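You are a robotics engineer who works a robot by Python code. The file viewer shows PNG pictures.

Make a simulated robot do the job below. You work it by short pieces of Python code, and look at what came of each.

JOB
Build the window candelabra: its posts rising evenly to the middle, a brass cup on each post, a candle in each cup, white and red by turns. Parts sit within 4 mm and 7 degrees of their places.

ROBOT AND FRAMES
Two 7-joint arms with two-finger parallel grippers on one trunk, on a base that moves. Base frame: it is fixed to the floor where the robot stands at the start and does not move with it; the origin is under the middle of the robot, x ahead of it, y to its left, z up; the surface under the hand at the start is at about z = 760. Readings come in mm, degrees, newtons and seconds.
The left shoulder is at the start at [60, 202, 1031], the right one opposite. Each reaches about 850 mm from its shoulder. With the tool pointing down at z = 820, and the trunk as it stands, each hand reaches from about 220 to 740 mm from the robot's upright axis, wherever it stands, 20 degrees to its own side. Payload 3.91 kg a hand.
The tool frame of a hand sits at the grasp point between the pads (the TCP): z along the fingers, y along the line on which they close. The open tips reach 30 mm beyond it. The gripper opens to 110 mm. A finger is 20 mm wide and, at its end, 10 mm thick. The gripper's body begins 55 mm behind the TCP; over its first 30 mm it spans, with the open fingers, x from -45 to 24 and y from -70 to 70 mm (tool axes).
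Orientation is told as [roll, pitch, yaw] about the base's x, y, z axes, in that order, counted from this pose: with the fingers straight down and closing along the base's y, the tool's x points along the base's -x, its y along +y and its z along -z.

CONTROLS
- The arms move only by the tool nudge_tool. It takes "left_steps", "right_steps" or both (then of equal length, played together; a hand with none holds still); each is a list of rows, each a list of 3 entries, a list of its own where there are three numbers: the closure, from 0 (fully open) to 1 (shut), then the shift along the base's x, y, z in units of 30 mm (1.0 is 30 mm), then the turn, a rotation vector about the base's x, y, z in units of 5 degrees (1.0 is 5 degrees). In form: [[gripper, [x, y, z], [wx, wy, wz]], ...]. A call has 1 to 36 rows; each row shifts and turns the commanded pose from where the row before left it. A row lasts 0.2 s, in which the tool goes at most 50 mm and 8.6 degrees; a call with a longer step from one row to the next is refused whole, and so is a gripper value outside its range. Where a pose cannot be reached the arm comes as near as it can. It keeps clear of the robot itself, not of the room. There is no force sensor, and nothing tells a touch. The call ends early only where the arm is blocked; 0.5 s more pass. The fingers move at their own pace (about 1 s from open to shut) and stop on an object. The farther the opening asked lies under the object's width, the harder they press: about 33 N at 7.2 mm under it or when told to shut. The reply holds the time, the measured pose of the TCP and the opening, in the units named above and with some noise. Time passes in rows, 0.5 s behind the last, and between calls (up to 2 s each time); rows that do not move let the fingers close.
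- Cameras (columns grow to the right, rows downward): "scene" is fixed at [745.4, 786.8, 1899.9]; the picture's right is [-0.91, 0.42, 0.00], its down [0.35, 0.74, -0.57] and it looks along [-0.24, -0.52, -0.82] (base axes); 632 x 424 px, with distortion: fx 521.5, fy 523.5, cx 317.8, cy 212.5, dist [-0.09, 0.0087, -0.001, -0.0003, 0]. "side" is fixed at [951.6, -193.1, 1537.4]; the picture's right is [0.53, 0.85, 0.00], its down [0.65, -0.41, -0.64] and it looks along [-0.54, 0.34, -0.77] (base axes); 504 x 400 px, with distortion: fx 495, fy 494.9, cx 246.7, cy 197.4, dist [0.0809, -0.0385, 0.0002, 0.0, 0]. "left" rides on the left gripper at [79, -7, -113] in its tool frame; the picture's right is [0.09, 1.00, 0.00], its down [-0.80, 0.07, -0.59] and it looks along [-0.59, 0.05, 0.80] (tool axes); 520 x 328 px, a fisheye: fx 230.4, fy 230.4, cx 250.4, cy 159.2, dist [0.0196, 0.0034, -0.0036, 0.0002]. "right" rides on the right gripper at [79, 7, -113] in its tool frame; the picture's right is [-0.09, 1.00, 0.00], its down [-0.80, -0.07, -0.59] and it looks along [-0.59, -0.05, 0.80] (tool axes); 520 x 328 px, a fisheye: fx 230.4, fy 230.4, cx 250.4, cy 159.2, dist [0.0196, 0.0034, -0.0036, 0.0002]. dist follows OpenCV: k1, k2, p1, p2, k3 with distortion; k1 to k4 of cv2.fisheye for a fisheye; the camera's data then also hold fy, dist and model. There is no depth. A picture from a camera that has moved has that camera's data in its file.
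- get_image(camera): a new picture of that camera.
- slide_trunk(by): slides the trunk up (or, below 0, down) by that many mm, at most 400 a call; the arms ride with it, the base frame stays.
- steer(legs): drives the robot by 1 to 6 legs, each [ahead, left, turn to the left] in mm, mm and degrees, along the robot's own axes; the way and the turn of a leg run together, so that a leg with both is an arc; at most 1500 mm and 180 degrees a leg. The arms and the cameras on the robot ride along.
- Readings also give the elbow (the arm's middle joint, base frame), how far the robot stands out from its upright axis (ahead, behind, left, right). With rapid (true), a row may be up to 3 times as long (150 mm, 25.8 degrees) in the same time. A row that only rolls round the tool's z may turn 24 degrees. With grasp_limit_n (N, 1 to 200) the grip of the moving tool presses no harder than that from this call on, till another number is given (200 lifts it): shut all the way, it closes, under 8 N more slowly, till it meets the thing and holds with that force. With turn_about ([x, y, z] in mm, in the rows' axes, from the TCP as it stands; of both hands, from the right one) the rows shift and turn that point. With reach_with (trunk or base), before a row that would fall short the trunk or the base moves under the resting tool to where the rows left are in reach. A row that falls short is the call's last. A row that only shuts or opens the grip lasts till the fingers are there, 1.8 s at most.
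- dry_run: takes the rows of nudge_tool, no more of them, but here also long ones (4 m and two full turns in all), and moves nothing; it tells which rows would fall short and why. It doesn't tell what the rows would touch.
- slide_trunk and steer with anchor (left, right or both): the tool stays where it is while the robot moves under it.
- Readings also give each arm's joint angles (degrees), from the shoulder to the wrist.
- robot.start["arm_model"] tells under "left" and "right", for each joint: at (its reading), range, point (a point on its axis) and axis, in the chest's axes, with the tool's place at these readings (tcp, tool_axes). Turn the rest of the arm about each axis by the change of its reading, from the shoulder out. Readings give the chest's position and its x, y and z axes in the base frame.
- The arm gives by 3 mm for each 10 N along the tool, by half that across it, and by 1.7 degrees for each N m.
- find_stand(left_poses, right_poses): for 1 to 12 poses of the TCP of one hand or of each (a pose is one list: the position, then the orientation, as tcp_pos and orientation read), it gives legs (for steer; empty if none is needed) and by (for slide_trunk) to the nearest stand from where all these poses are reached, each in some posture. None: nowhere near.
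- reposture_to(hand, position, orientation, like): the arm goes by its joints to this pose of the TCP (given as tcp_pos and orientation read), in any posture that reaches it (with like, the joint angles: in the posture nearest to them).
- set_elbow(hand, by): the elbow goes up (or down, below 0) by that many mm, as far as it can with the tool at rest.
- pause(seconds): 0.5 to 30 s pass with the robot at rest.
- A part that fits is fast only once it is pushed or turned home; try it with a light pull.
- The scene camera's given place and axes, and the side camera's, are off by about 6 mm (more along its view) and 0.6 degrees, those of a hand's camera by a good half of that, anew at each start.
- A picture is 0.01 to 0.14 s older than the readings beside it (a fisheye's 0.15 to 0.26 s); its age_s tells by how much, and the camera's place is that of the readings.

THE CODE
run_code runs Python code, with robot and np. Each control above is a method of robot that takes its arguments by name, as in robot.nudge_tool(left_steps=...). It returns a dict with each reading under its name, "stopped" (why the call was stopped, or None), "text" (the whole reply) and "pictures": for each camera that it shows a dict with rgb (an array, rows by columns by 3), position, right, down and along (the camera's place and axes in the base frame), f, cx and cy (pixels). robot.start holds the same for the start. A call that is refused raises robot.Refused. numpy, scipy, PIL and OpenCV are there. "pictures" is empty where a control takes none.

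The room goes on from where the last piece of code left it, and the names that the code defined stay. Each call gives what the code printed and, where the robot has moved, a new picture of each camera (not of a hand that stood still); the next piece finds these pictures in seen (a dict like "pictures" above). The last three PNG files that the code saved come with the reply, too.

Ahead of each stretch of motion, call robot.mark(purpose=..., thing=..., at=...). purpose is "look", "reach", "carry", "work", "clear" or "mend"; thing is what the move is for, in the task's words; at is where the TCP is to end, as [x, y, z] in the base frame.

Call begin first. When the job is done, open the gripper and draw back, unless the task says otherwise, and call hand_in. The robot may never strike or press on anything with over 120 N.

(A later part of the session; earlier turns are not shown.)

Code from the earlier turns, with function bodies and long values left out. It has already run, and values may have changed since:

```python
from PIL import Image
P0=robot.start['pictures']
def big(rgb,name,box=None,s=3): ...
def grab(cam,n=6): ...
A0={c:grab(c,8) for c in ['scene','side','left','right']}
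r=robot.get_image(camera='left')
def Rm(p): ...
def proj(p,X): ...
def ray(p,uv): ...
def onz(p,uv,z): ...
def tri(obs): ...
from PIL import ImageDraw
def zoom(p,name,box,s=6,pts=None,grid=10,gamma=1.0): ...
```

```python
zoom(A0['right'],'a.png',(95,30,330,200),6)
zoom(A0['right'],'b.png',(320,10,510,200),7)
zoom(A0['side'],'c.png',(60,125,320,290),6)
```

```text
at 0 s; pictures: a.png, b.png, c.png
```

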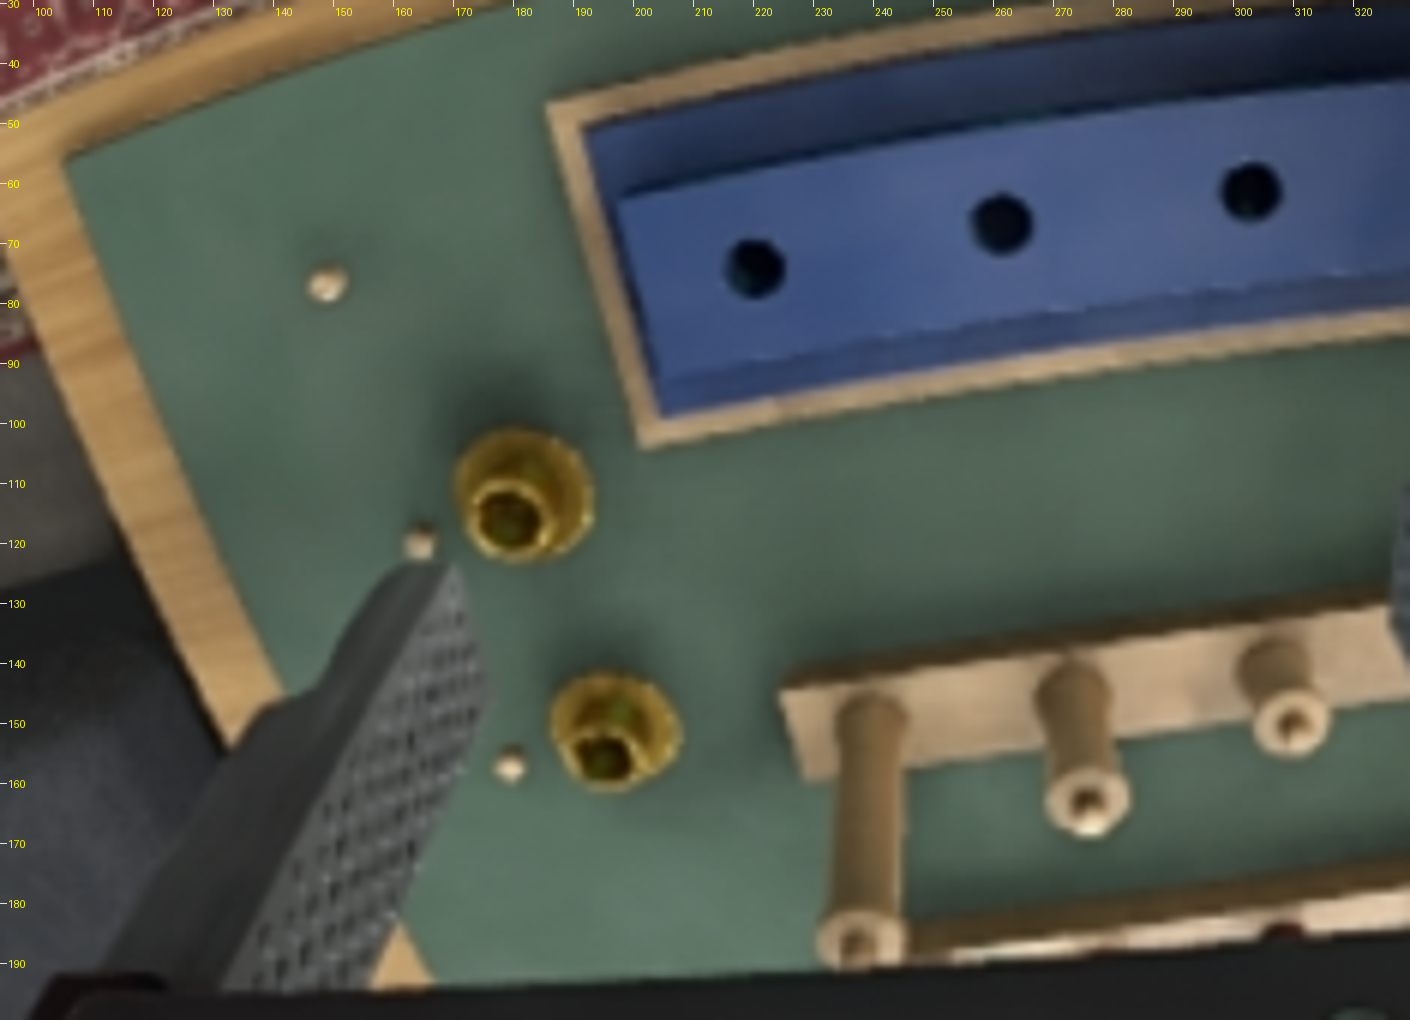

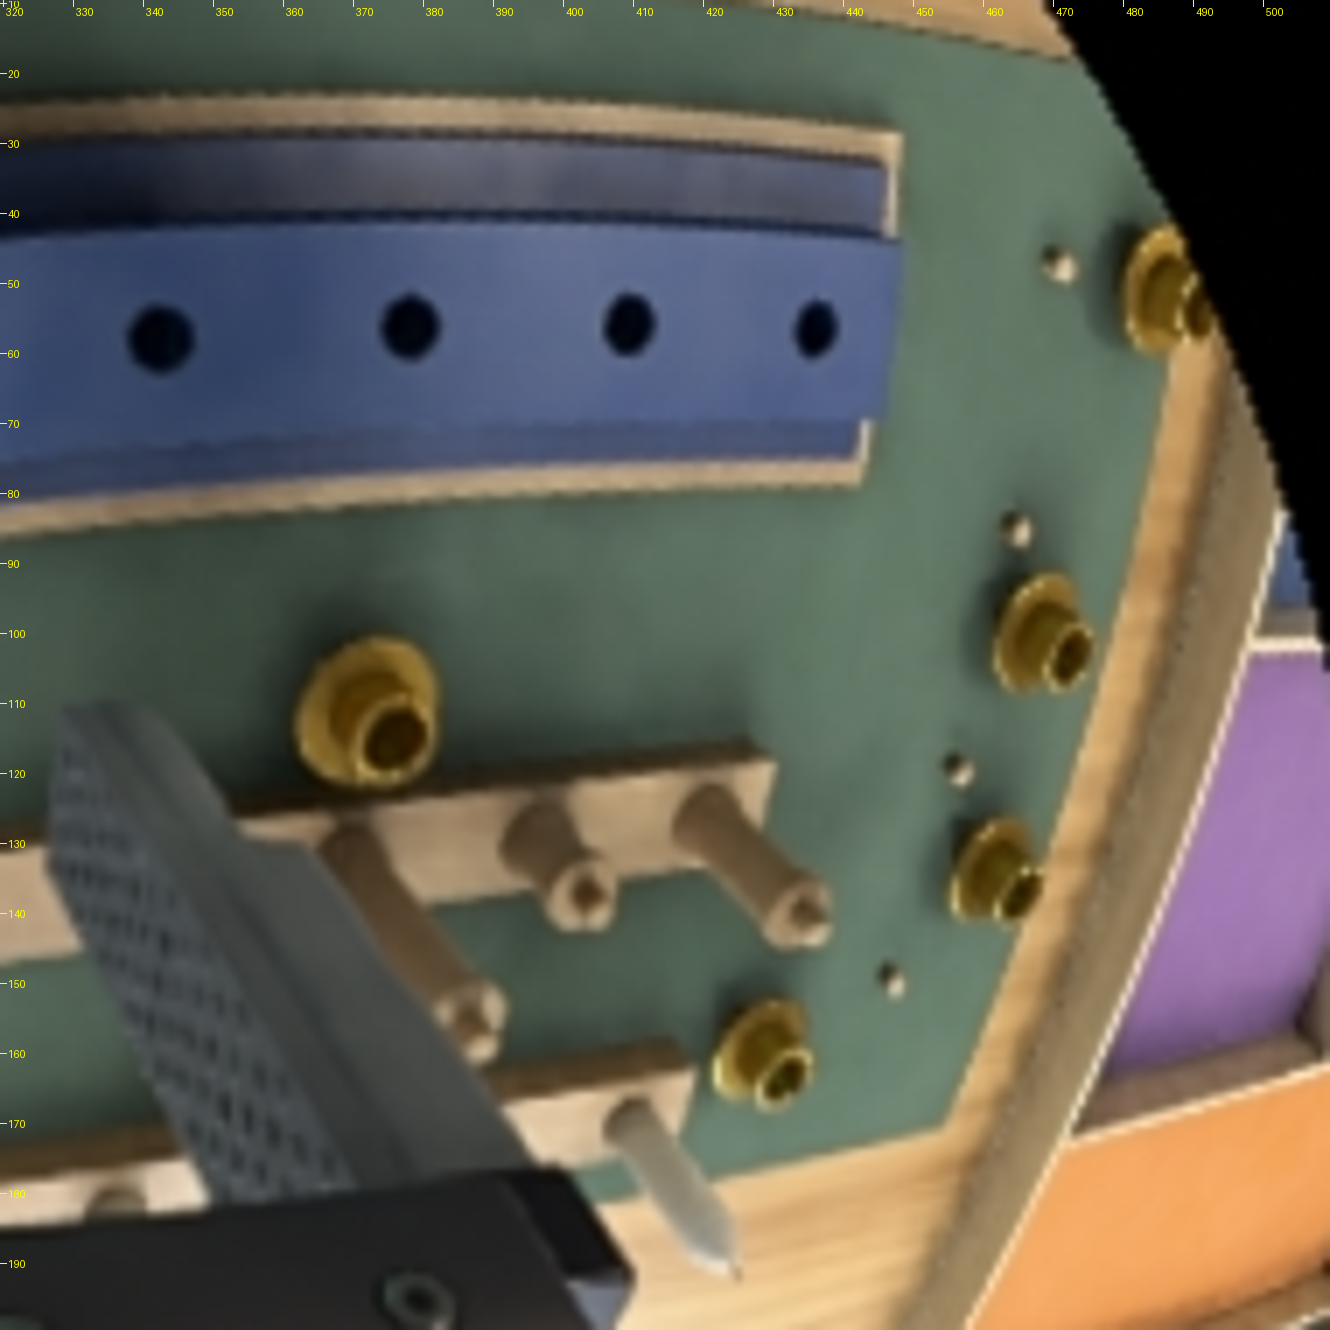

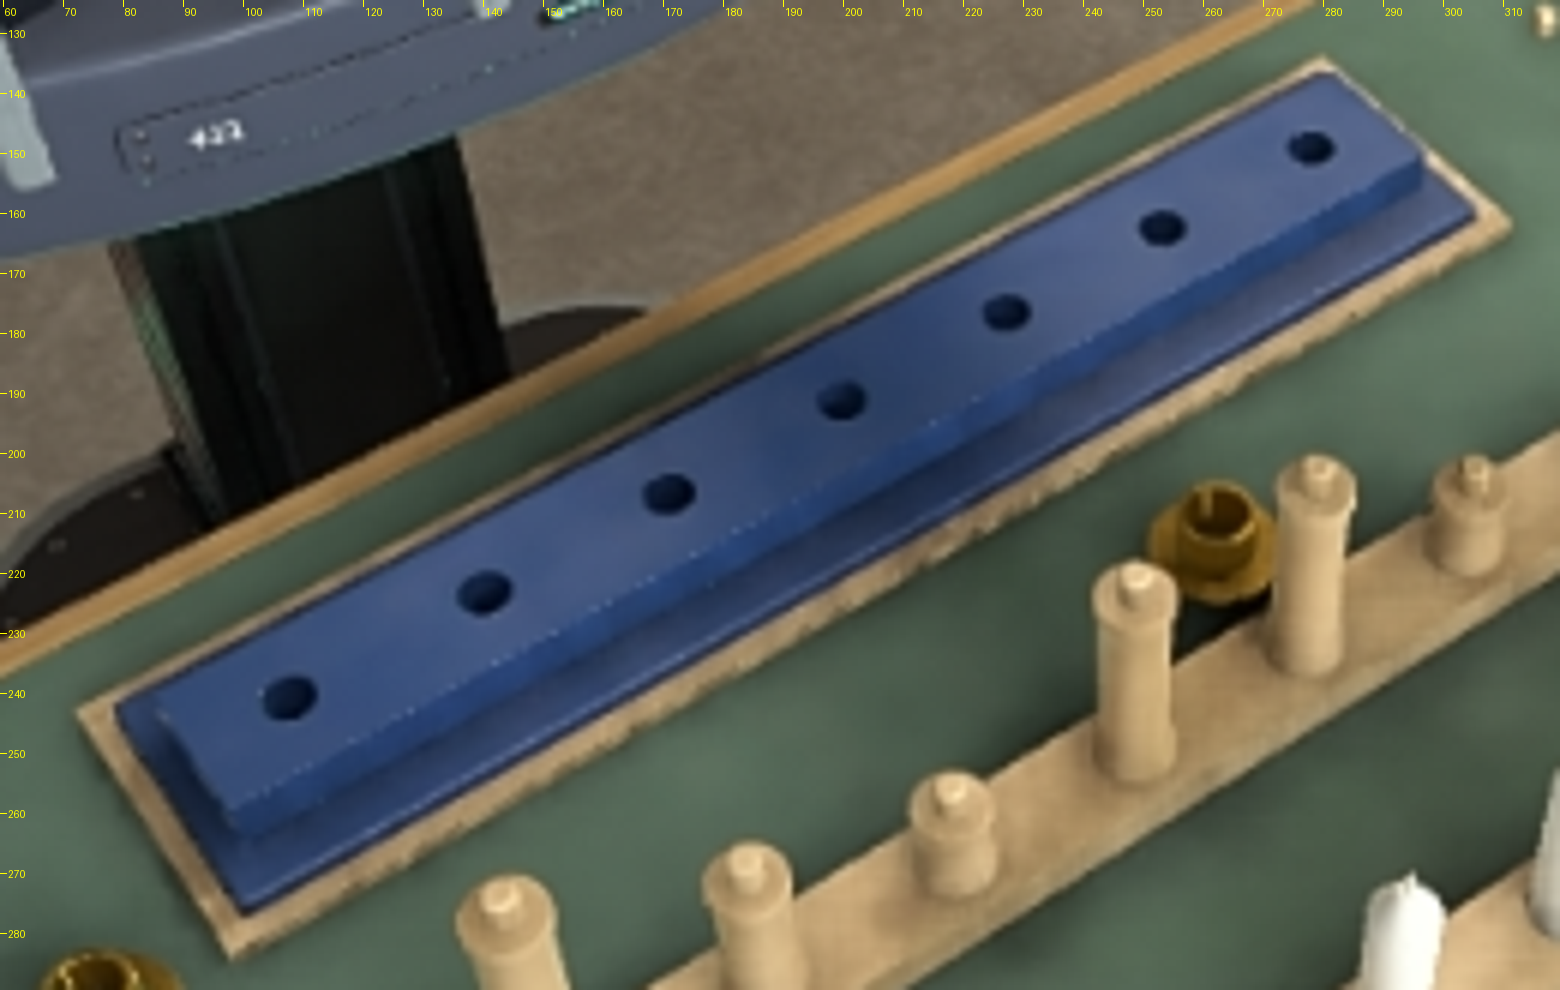

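```python
from scipy.optimize import least_squares
from scipy.spatial.transform import Rotation as Rot
Z={'sa':('scene',160,95,7),'sb':('scene',240,230,7),'d1':('side',20,225,6),'da':('side',120,165,6),'dc':('side',280,95,8),'d2':('side',60,125,6),
   'l':('left',0,0,5),'ra':('right',95,30,6),'rb':('right',320,10,7)}
raw={
'H0':[('sa',994,357),('d2',290,698),('ra',755,268)],
'H1':[('sa',1074,466),('d2',484,593),('ra',1002,224),('l',89,221)],
'H2':[('sa',1157,581),('d2',668,494),('ra',1250,191),('l',178,180)],
'H3':[('sa',1245,700),('d2',841,400),('rb',160,339),('l',289,136)],
'H4':[('sa',1337,826),('d2',1006,312),('rb',410,327),('l',421,91)],
'H5':[('d2',1162,227),('rb',629,325),('l',580,48)],
'H6':[('d2',1311,147),('rb',815,328)],
'G0':[('sa',888,177),('d1',97,322),('ra',327,287)],
'G1':[('sa',701,253),('d1',221,551),('ra',420,546)],
'G2':[('sa',506,334),('d1',360,806),('ra',511,769)],
'G3':[('sb',1232,451),('dc',302,258),('rb',1064,268)],
'G4':[('sb',1013,573),('dc',523,435),('rb',1020,533),('l',1215,196)],
'G5':[('sb',780,701),('dc',766,631),('rb',962,774),('l',1216,460)],
'G6':[('sb',540,834),('dc',1032,845),('rb',895,986),('l',1217,685)],
'M0':[('sa',937,28),('ra',63,158)],
'M1':[('sb',1520,562),('dc',352,60)],
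'M2':[('sb',402,1210),('rb',945,1129),('l',1404,858)],
'M3':[('sa',33,395),('l',86,832)],
'P0':[('sa',604,345),('da',140,657)],
'P1':[('sa',697,548),('da',386,620),('ra',1088,820),('l',115,612)],
'P2':[('sa',782,710),('da',591,548),('ra',1294,738),('l',243,568)],
'P3':[('sa',855,757),('da',776,336),('l',271,620)],
'P4':[('sa',945,895),('da',958,229),('rb',481,1045),('l',400,604)],
'P5':[('sa',1045,1112),('da',1115,228),('rb',592,905),('l',626,529)],
'P6':[('sb',581,280),('da',1283,82),('rb',815,922),('l',775,550)],
'C0':[('sa',767,266),('d1',329,390),('ra',509,519)],
'C1':[('sa',572,352),('d1',479,624),('ra',604,760)],
'C2':[('sa',1077,959),('da',858,271),('rb',394,740),('l',481,397)],
'C3':[('sb',1318,534),('dc',443,130)],
'C4':[('sb',954,625),('dc',663,419),('rb',1069,657),('l',1258,309)],
'C5':[('sb',724,802),('dc',969,608),('rb',1021,897),('l',1293,586)],
'C6':[('sb',395,644),('dc',893,952),('rb',785,1081),('l',1024,745)],
'W0':[('sa',322,518),('d1',1007,714)],
'W1':[('sa',394,641),('d1',1236,557),('l',199,872)],
'W2':[('sa',467,770),('d1',1449,412),('l',288,877)],
'W6':[('dc',822,948),('rb',738,1277)],
'R0':[('d1',684,517),('ra',780,690),('l',90,533)],
'R1':[('sa',572,514),('d1',757,622),('ra',803,779)],
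'R2':[('sb',666,408),('rb',776,762),('l',909,422)],
'R3':[('sb',571,463),('dc',525,840),('l',918,520)],
'K0':[('d1',906,855),('l',172,741)],
'K1':[('sa',288,626),('d1',988,978)],
'K2':[('sb',351,569),('rb',695,1071),('l',947,726)],
'K3':[('sb',257,627),('dc',892,1152),('l',958,799)],
'F0':[('sa',1048,271),('d1',316,114),('ra',545,103)],
'F1':[('sa',823,370),('d1',470,351),('ra',641,449)],
'F2':[('d2',1323,56),('rb',903,132)],
'F3':[('sb',923,366),('d2',1513,222),('rb',863,485),('l',962,157)],
}
OBS=[]
for n,L in raw.items():
    for z,x,y in L:
        c,u0,v0,s=Z[z]; OBS.append((n,c,np.array([u0+x/s-.5,v0+y/s-.5])))
def adj(p,d):
    q=dict(p); M=Rm(p); M2=Rot.from_rotvec(np.radians(d[3:6])).as_matrix()@M
    q['position']=p['position']+M.T@d[:3]; q['right'],q['down'],q['along']=M2
    return q
names=list(raw); cams=['scene','side','left','right']
X0={n:tri([(A0[c],uv) for m,c,uv in OBS if m==n])[0] for n in names}
def res(v):
    C={c:adj(A0[c],v[6*i:6*i+6]) for i,c in enumerate(cams)}
    X={n:v[24+3*i:27+3*i] for i,n in enumerate(names)}
    r=[(proj(C[c],X[n])[0]-uv)/(0.2 if n[0]=='H' else 0.4) for n,c,uv in OBS]
    for i,c in enumerate(cams):
        s=[4,4,7,.4,.4,.4] if i<2 else [2,2,3,.25,.25,.25]
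        r.append(v[6*i:6*i+6]/s)
    for g in 'HGMCRK':
        zz=np.array([X[n][2] for n in names if n[0]==g]); r.append((zz-zz.mean())/0.5)
    return np.concatenate(r)
v0=np.concatenate([np.zeros(24)]+[X0[n] for n in names])
sol=least_squares(res,v0,loss='soft_l1')
v=sol.x
CAL={c:v[6*i:6*i+6].copy() for i,c in enumerate(cams)}
print(CAL)
X={n:v[24+3*i:27+3*i] for i,n in enumerate(names)}
C0={c:adj(A0[c],CAL[c]) for c in cams}
for n in names: print(n,X[n],[ (c[:2],np.round(proj(C0[c],X[n])[0]-uv,1).tolist()) for m,c,uv in OBS if m==n])
```

```text
{'scene': array([ 1.49,  1.35, -7.48,  0.29,  0.44, -0.26]), 'side': array([-2.54,  0.72, -2.56, -0.21,  0.  ,  0.27]), 'left': array([-2.45,  0.74,  0.86, -0.31, -0.44, -0.01]), 'right': array([ 1.95, -0.99, -0.61, -0.02, -0.02, -0.05])}
H0 [ 379.87 -133.14  796.2 ] [('sc', [-0.1, 0.1]), ('si', [-0.0, -0.0]), ('ri', [-0.0, -0.0])]
H1 [374.18 -67.36 796.09] [('sc', [-0.0, 0.1]), ('si', [0.1, -0.0]), ('ri', [-0.1, -0.0]), ('le', [-0.1, -0.0])]
H2 [368.63  -1.55 796.12] [('sc', [0.1, -0.1]), ('si', [0.0, -0.0]), ('ri', [-0.0, 0.0]), ('le', [0.1, 0.0])]
H3 [363.04  64.57 796.05] [('sc', [0.1, -0.0]), ('si', [0.2, 0.1]), ('ri', [-0.0, -0.1]), ('le', [-0.1, 0.1])]
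H4 [357.55 130.56 796.04] [('sc', [0.1, -0.1]), ('si', [0.0, -0.0]), ('ri', [-0.0, -0.0]), ('le', [0.0, 0.1])]
H5 [351.99 196.5  796.33] [('si', [-0.0, 0.0]), ('ri', [-0.0, -0.0]), ('le', [0.0, 0.0])]
H6 [346.18 262.78 795.92] [('si', [-0.1, -0.0]), ('ri', [0.0, 0.1])]
G0 [ 371.53 -266.09  773.74] [('sc', [0.1, -0.0]), ('si', [0.1, 0.1]), ('ri', [-0.2, -0.0])]
G1 [ 461.15 -259.08  773.69] [('sc', [-0.1, 0.1]), ('si', [0.0, -0.1]), ('ri', [-0.1, -0.0])]
G2 [ 551.11 -251.37  773.75] [('sc', [-0.0, 0.0]), ('si', [0.1, 0.0]), ('ri', [-0.1, -0.0])]
G3 [315.66 393.37 773.65] [('sc', [-0.1, -0.0]), ('si', [-0.0, -0.1]), ('ri', [0.0, 0.0])]
G4 [405.29 400.56 773.71] [('sc', [-0.2, -0.0]), ('si', [-0.1, 0.1]), ('ri', [0.1, 0.1]), ('le', [0.1, -0.2])]
G5 [495.8  408.03 773.75] [('sc', [-0.0, 0.1]), ('si', [0.0, 0.0]), ('ri', [-0.0, 0.3]), ('le', [-0.0, -0.3])]
G6 [585.85 415.35 773.73] [('sc', [-0.1, -0.1]), ('si', [0.1, 0.0]), ('ri', [0.0, 0.2]), ('le', [-0.0, -0.3])]
M0 [ 312.83 -351.33  763.86] [('sc', [-0.0, 0.1]), ('ri', [-0.0, -0.0])]
M1 [244.4  467.72 763.75] [('sc', [-0.1, -0.1]), ('si', [0.1, -0.1])]
M2 [672.81 503.83 763.9 ] [('sc', [0.2, 0.1]), ('ri', [-0.4, -0.0]), ('le', [-0.0, 0.1])]
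M3 [ 740.42 -315.92  763.87] [('sc', [0.0, -0.3]), ('le', [0.6, -0.0])]
P0 [ 539.99 -119.99  894.05] [('sc', [0.1, -0.2]), ('si', [0.1, 0.1])]
P1 [533.63 -53.88 845.79] [('sc', [0.1, -0.3]), ('si', [-0.3, 0.2]), ('ri', [0.5, -0.2]), ('le', [0.1, 0.5])]
P2 [528.04  11.97 820.18] [('sc', [0.2, 0.1]), ('si', [-0.3, 0.3]), ('ri', [0.6, -0.3]), ('le', [-0.2, 0.7])]
P3 [522.76  77.84 869.64] [('sc', [0.1, 0.3]), ('si', [-0.1, 0.0]), ('le', [-0.1, 0.1])]
P4 [517.19 144.   869.68] [('sc', [0.1, 0.3]), ('si', [-0.1, -0.2]), ('ri', [-0.2, -0.3]), ('le', [-0.0, 0.8])]
P5 [511.2  209.69 820.57] [('sc', [-0.1, 0.5]), ('si', [-0.5, 0.2]), ('ri', [0.7, 0.2]), ('le', [-0.1, -0.1])]
P6 [505.9  275.8  845.56] [('sc', [-0.1, 0.7]), ('si', [-0.5, -0.0]), ('ri', [0.1, 1.0]), ('le', [-0.0, -0.2])]
C0 [ 445.01 -217.03  797.92] [('sc', [0.1, 0.3]), ('si', [-0.1, -0.0]), ('ri', [-0.0, 0.1])]
C1 [ 533.61 -207.26  798.04] [('sc', [0.3, 0.2]), ('si', [0.0, 0.1]), ('ri', [-0.0, -0.0])]
C2 [469.12 143.01 798.01] [('sc', [-0.1, -0.2]), ('si', [-0.1, 0.2]), ('ri', [0.2, 0.0]), ('le', [0.2, -0.1])]
C3 [314.49 440.52 797.98] [('sc', [0.1, 0.1]), ('si', [-0.1, 0.1])]
C4 [437.46 416.83 797.78] [('sc', [0.3, -0.1]), ('si', [-0.1, 0.1]), ('ri', [0.3, -0.1]), ('le', [-0.0, 0.4])]
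C5 [531.23 437.84 797.75] [('sc', [0.2, -0.5]), ('si', [0.1, 0.0]), ('ri', [-0.0, -0.0]), ('le', [0.1, 0.2])]
C6 [604.52 345.03 797.83] [('sc', [0.1, -0.4]), ('si', [0.0, 0.1]), ('ri', [0.0, -0.1]), ('le', [0.2, 0.1])]
W0 [ 659.03 -110.06  865.71] [('sc', [-0.0, 0.0]), ('si', [-0.0, -0.0])]
W1 [653.68 -44.18 866.28] [('sc', [-0.4, -0.0]), ('si', [0.2, -0.0]), ('le', [-0.2, -0.5])]
W2 [648.18  21.58 866.57] [('sc', [-0.2, 0.0]), ('si', [0.2, -0.0]), ('le', [-0.3, -0.3])]
W6 [626.61 284.77 864.56] [('si', [0.1, -0.2]), ('ri', [-0.6, -0.1])]
R0 [ 523.67 -148.64  780.63] [('si', [-0.1, -0.0]), ('ri', [-0.0, 0.1]), ('le', [0.2, -0.1])]
R1 [ 561.48 -144.59  780.05] [('sc', [-0.6, -0.2]), ('si', [-0.5, -0.5]), ('ri', [0.9, 0.4])]
R2 [486.14 302.14 780.8 ] [('sc', [-0.0, 1.1]), ('ri', [-0.1, -0.2]), ('le', [-0.2, -0.0])]
R3 [522.67 304.45 780.73] [('sc', [0.1, 0.0]), ('si', [-0.0, 0.2]), ('le', [0.1, -0.0])]
K0 [ 643.43 -138.5   784.66] [('si', [0.1, 0.1]), ('le', [-0.0, -0.3])]
K1 [ 681.42 -134.72  784.47] [('sc', [-0.2, -0.0]), ('si', [-0.0, -0.1])]
K2 [606.74 311.21 784.61] [('sc', [-0.1, 0.5]), ('ri', [0.1, -0.1]), ('le', [-0.4, -0.1])]
K3 [641.9  314.62 784.42] [('sc', [-0.1, -0.5]), ('si', [0.2, -0.1]), ('le', [0.1, -0.1])]
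F0 [ 330.57 -188.87  770.24] [('sc', [0.2, 0.2]), ('si', [-0.2, -0.0]), ('ri', [0.1, 0.1])]
F1 [ 437.69 -179.19  772.97] [('sc', [-0.0, -0.7]), ('si', [0.1, 0.1]), ('ri', [0.2, -0.1])]
F2 [287.95 309.85 771.45] [('si', [0.1, -0.2]), ('ri', [-0.3, 0.0])]
F3 [396.12 318.54 771.63] [('sc', [-0.4, 0.0]), ('si', [0.2, -0.2]), ('ri', [-0.2, 0.0]), ('le', [-0.0, -0.3])]
at 0 s; pictures: none, as the robot has not moved
```

```python
R0=np.diag([-1.,1,-1])
def Rtool(o): return Rot.from_euler('xyz',o,degrees=True).as_matrix()@R0
def overlay(p,name,box,s,lines,gamma=1.0,grid=10):
    im=zoom(p,None,box,s,gamma=gamma,grid=grid); d=ImageDraw.Draw(im)
    for L in lines:
        uv=proj(p,L); d.line([((u-box[0]+.5)*s,(v-box[1]+.5)*s) for u,v in uv],fill=(255,0,255),width=1)
    if name: im.save(name)
    return im
def circ(c,r,n=48):
    t=np.linspace(0,2*np.pi,n+1); return np.array(c)+np.stack([r*np.cos(t),r*np.sin(t),0*t],1)
def seg(a,b,n=10): return np.linspace(a,b,n)
ims=[]
for h in ['right','left']:
    T=np.array(robot.start[h+'_tcp_pos']);R=Rtool(robot.start[h+'_orientation'])
    print(h,R.T@(A0[h]['position']-T), Rm(A0[h])@R)
    L=[]
    for sy in (-1,1):
        for a,b in [((10,55,30),(-10,55,30)),((10,55,30),(10,55,-30)),((-10,55,30),(-10,55,-30)),((10,55,30),(10,65,30))]:
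            L.append(T+seg(np.array(a)*[1,sy,1],np.array(b)*[1,sy,1])@R.T)
    overlay(C0[h],h+'.png',(90,95,420,215),5,L,gamma=0.7)
L=[]
for n in ['P0','P1','P2','P3']:
    c=X[n]; L+=[circ(c,4.5),circ(c-[0,0,9],12),circ([c[0],c[1],780.6],12)]
for n in ['C0','C1','C2']:
    c=X[n]; L+=[circ(c,13),circ(c,10),circ(c-[0,0,18],22)]
for n in ['H0','H1','H2']: L+=[circ(X[n],8)]
overlay(C0['side'],'c.png',(55,195,280,355),7,L)
```

```text
right [  78.61    5.57 -112.15] [[-0.09  1.   -0.  ]
 [-0.8  -0.07 -0.6 ]
 [-0.59 -0.05  0.8 ]]
left [  78.3    -7.2  -112.44] [[ 0.09  1.    0.  ]
 [-0.8   0.07 -0.59]
 [-0.59  0.05  0.8 ]]
at 0 s; pictures: right.png, left.png, c.png
```

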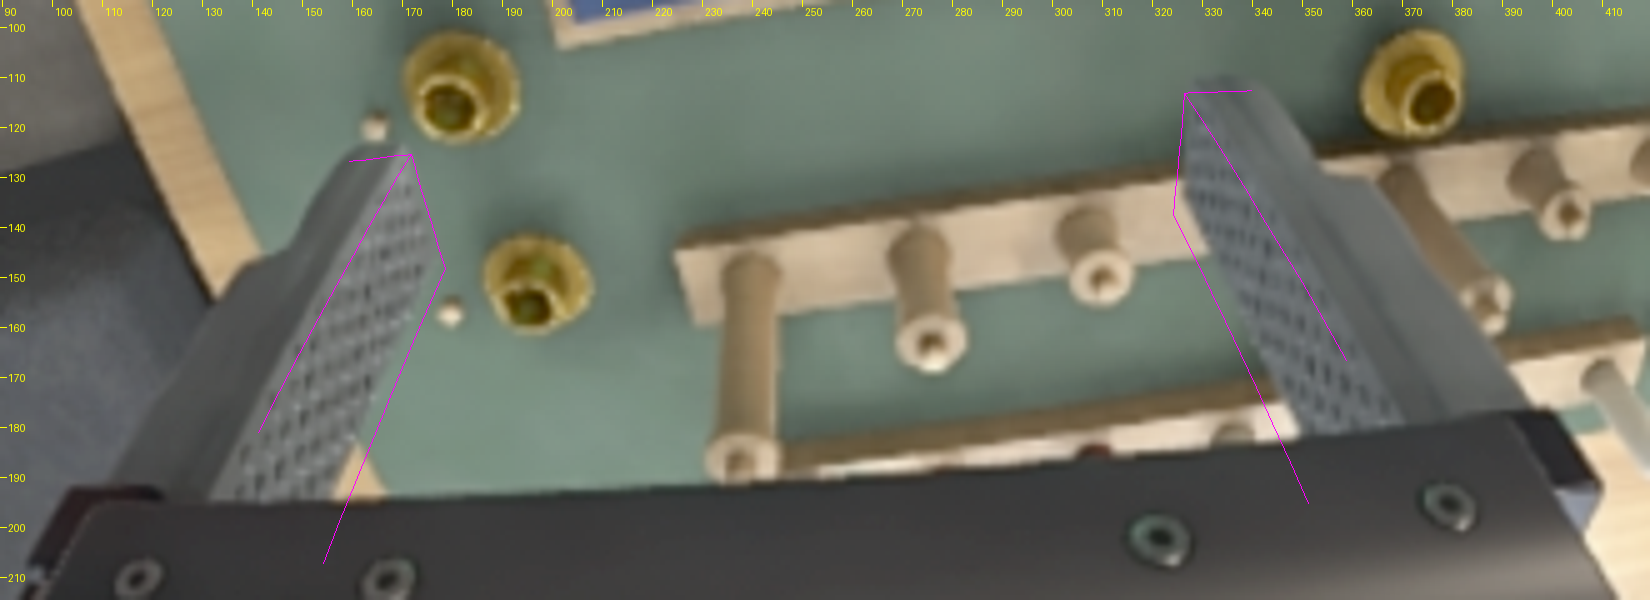

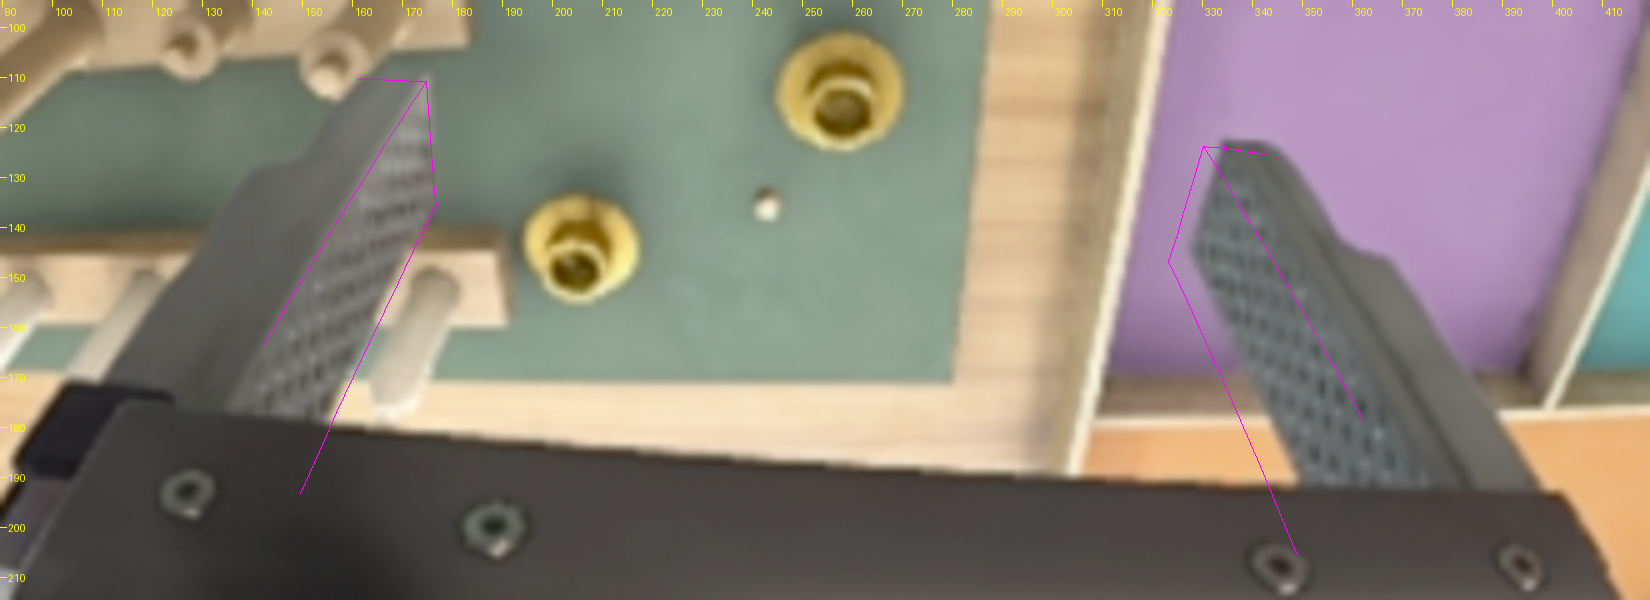

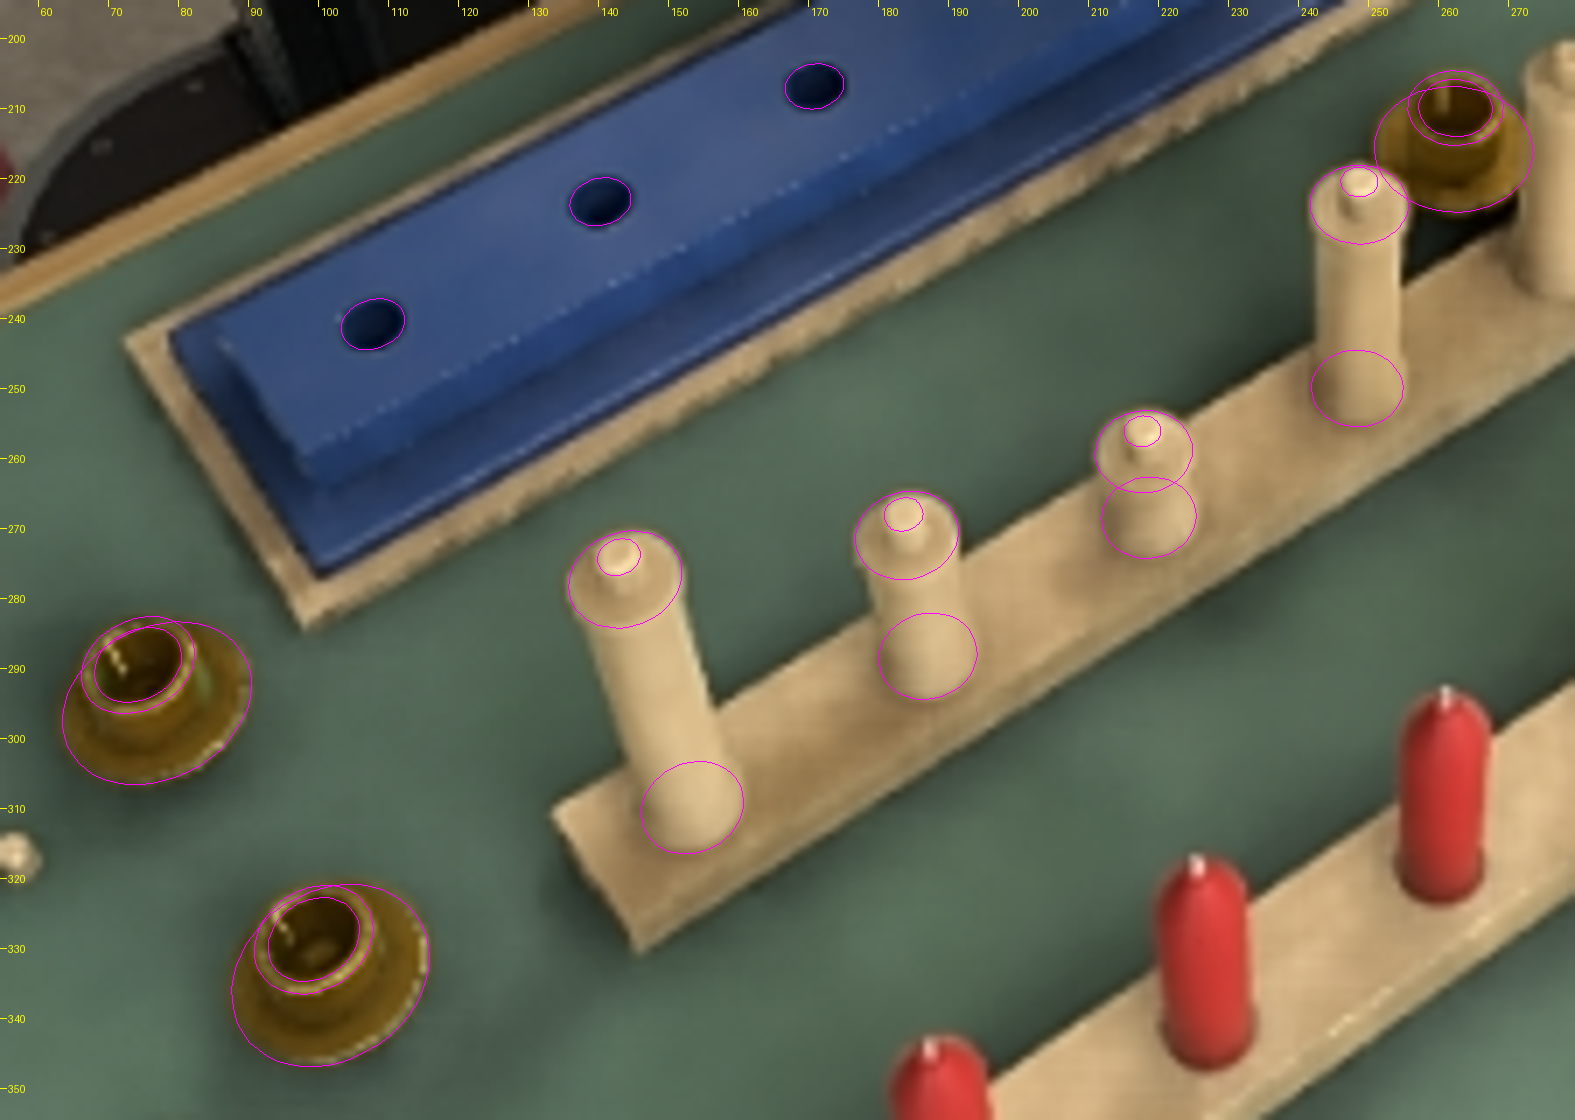

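```python
YAW=4.85
cmd={h:{'p':np.array(robot.start[h+'_tcp_pos'],float),'R':Rot.from_euler('xyz',[0,0,0],degrees=True),'g':0.0} for h in ['left','right']}
LAST=[robot.start]
def dense(pts,rad):
    pts=[np.array(p,float) for p in pts]; out=[pts[0]]
    rad=[rad]*len(pts) if np.isscalar(rad) else [0]+list(rad)+[0]
    for i in range(1,len(pts)-1):
        a,b,c=pts[i-1:i+2]; la=np.linalg.norm(b-a); lc=np.linalg.norm(c-b)
        ra=min(rad[i],la*(0.95 if i==1 else .5)); rc=min(rad[i],lc*(0.95 if i==len(pts)-2 else .5))
        p0=b+(a-b)/la*ra; p2=b+(c-b)/lc*rc
        for t in np.linspace(0,1,20): out.append((1-t)**2*p0+2*t*(1-t)*b+t*t*p2)
    out.append(pts[-1]); out=np.array(out)
    s=np.r_[0,np.cumsum(np.linalg.norm(np.diff(out,axis=0),axis=1)+1e-9)]
    return out,s
def plan(h,way,width=None,ori=None,vmax=220,acc=450,rad=40,slow0=None,slow1=None,gspan=(0,1),rspan=(0,1),nmin=1):
    c=cmd[h]; D,s=dense([c['p']]+list(way),rad); L=s[-1]
    ss=np.linspace(0,L,600); v=np.full(600,float(vmax))
    if slow0: v[ss<slow0[0]]=slow0[1]
    if slow1: v[ss>L-slow1[0]]=slow1[1]
    v[0]=v[-1]=8; ds=ss[1]
    for i in range(1,600): v[i]=min(v[i],np.sqrt(v[i-1]**2+2*acc*ds))
    for i in range(598,-1,-1): v[i]=min(v[i],np.sqrt(v[i+1]**2+2*acc*ds))
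    t=np.r_[0,np.cumsum(ds/(.5*(v[1:]+v[:-1])))]
    R1=c['R'] if ori is None else Rot.from_euler('xyz',ori,degrees=True)
    rv=(R1*c['R'].inv()).as_rotvec()
    n=max(nmin,int(np.ceil(t[-1]/0.2)),int(np.ceil(np.degrees(np.linalg.norm(rv))/5/(rspan[1]-rspan[0]))))
    si=np.interp(np.linspace(0,t[-1],n+1),t,ss)
    P=np.stack([np.interp(si,s,D[:,k]) for k in range(3)],1)
    g1=c['g'] if width is None else 1-width/110
    fr=np.linspace(0,1,n+1)
    fg=np.clip((fr-gspan[0])/(gspan[1]-gspan[0]),0,1); f2=np.clip((fr-rspan[0])/(rspan[1]-rspan[0]),0,1); f2=f2*f2*(3-2*f2)
    rows=[[float(c['g']+(g1-c['g'])*fg[i+1]),((P[i+1]-P[i])/30).tolist(),(np.degrees(rv)*(f2[i+1]-f2[i])/5).tolist()] for i in range(n)]
    return rows
def hold(g,n=1): return [[float(g),[0,0,0],[0,0,0]] for i in range(n)]
def book(h,rows):
    c=cmd[h]
    for g,d,w in rows:
        c['p']=c['p']+30*np.array(d); c['R']=Rot.from_rotvec(np.radians(5*np.array(w,float)))*c['R']; c['g']=g
def run(h=None,rows=None,both=None,**kw):
    R=both or {h:rows}
    n=max(len(x) for x in R.values())
    R={k:x+hold(x[-1][0],n-len(x)) for k,x in R.items()}
    r=robot.nudge_tool(**{k+'_steps':x for k,x in R.items()},**kw)
    for k,x in R.items():
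        book(k,x)
        print(k,n,'rows t',r['t'],'cmd',cmd[k]['p'],'meas',r[k+'_tcp_pos'],'d',np.array(r[k+'_tcp_pos'])-cmd[k]['p'],r[k+'_orientation'],'w',r[k+'_gripper_width'],'STOP' if r['stopped'] else '',r['stopped'] or '')
    LAST[0]=r
    return r
rows=plan('right',[[540,-120,985],[540,-120,940]],width=48,ori=[0,0,YAW],rad=45)
print(len(rows)); print(robot.dry_run(right_steps=rows)['text'])
robot.mark(purpose='reach',thing='tallest post',at=[540,-120,875])
r=run('right',rows); print(r['text'])
```

```text
8
every row is in reach
right 8 rows t 2.1 cmd [ 540. -120.  940.] meas [539.2, -119.7, 941.0] d [-0.8  0.3  1. ] [0.1, -0.2, 4.8] w 48.3  
t: 2.1
left_tcp_pos: [436.9, 415.7, 1041.0]
left_orientation: [-0.1, -0.2, 0.0]
left_gripper_width: 109.9
left_joint angles: [15.1, 15.2, -2.2, 84.6, -19.8, 74.7, -12.8]
left_elbow: [147.1, 335.8, 1329.2]
right_tcp_pos: [539.2, -119.7, 941.0]
right_orientation: [0.1, -0.2, 4.8]
right_gripper_width: 48.3
right_joint angles: [-12.7, 42.5, -1.0, 80.1, -20.4, 63.1, 17.4]
right_elbow: [283.8, -238.6, 1281.4]
right joints allow a turn about the tool's z of: [200.0, -210.0]
trunk travel left (down, up): [-475.0, 115.0]
robot x, y, heading: [0.1, 0.9, 0.1]
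stands out: [589.0, 287.0, 486.0, 293.0]
chest position: [-2.0, 11.4, 1032.3]
chest axes: [[1.0, -0.0003, 0.0015], [0.0003, 0.9999, -0.0106], [-0.0015, 0.0106, 0.9999]]
at 2 s; pictures: scene, right, side
```

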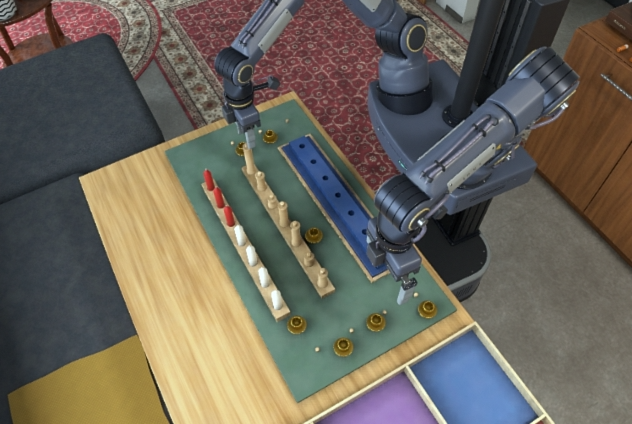

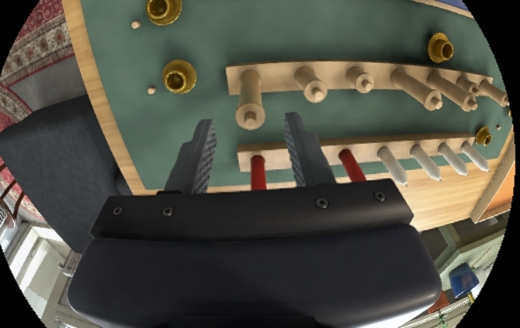

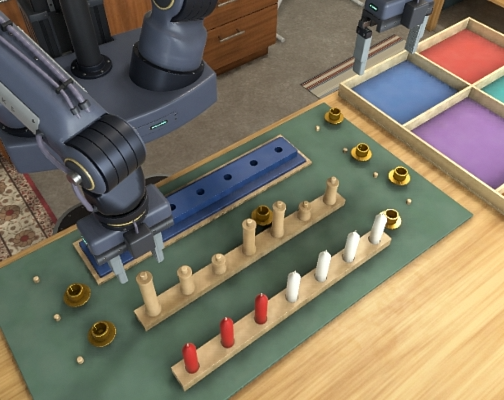

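```python
L=[robot.get_image(camera='right') for i in range(10)]
print(L[0].keys())
for l in L: print(l['pictures']['right']['position'],l['pictures']['right']['along']*100, l['pictures']['right']['age_s'])
A1=grab('right',10); c1=adj(A1,CAL['right'])
def postlines(c,zb=780.6):
    c=np.array(c); return [circ(c,4.5),circ(c-[0,0,9],12),circ([c[0],c[1],zb],12)]
def cuplines(c):
    c=np.array(c); return [circ(c,13),circ(c,10),circ(c-[0,0,18],22)]
def fingerlines(T,R,w):
    L=[]
    for sy in (-1,1):
        for a,b in [((10,w/2,30),(-10,w/2,30)),((10,w/2,30),(10,w/2,-30)),((-10,w/2,30),(-10,w/2,-30)),((10,w/2,30),(10,w/2+10,30))]:
            L.append(T+seg(np.array(a)*[1,sy,1],np.array(b)*[1,sy,1])@R.T)
    return L
Ls=sum([postlines(X['P%d'%i]) for i in range(5)],[])+sum([cuplines(X['C%d'%i]) for i in range(3)],[])+[circ(X['G%d'%i],4.5) for i in range(3)]
Ls+=fingerlines(np.array(r['right_tcp_pos']),Rtool(r['right_orientation']),48.3)
overlay(c1,'a.png',(120,0,390,200),6,Ls,gamma=0.8)
zoom(c1,'b.png',(190,50,340,200),9,gamma=.8)
S1=adj(grab('side',6),CAL['side'])
overlay(S1,'c.png',(80,200,210,330),9,Ls)
```

```text
dict_keys(['stopped', 'text', 'taken', 'pictures'])
[ 460.1 -120.5 1054.5] [ 59.55   0.04 -80.34] 0.253
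[ 460.1 -120.5 1054.5] [ 59.55   0.04 -80.34] 0.253
[ 460.1 -120.5 1054.5] [ 59.55   0.04 -80.34] 0.253
[ 460.1 -120.5 1054.5] [ 59.55   0.04 -80.34] 0.253
[ 460.1 -120.5 1054.5] [ 59.55   0.04 -80.34] 0.253
[ 460.1 -120.5 1054.5] [ 59.55   0.04 -80.34] 0.253
[ 460.1 -120.5 1054.5] [ 59.55   0.04 -80.34] 0.253
[ 460.1 -120.5 1054.5] [ 59.55   0.04 -80.34] 0.253
[ 460.1 -120.5 1054.5] [ 59.55   0.04 -80.34] 0.253
[ 460.1 -120.5 1054.5] [ 59.55   0.04 -80.34] 0.253
at 2 s; pictures: a.png, b.png, c.png
```

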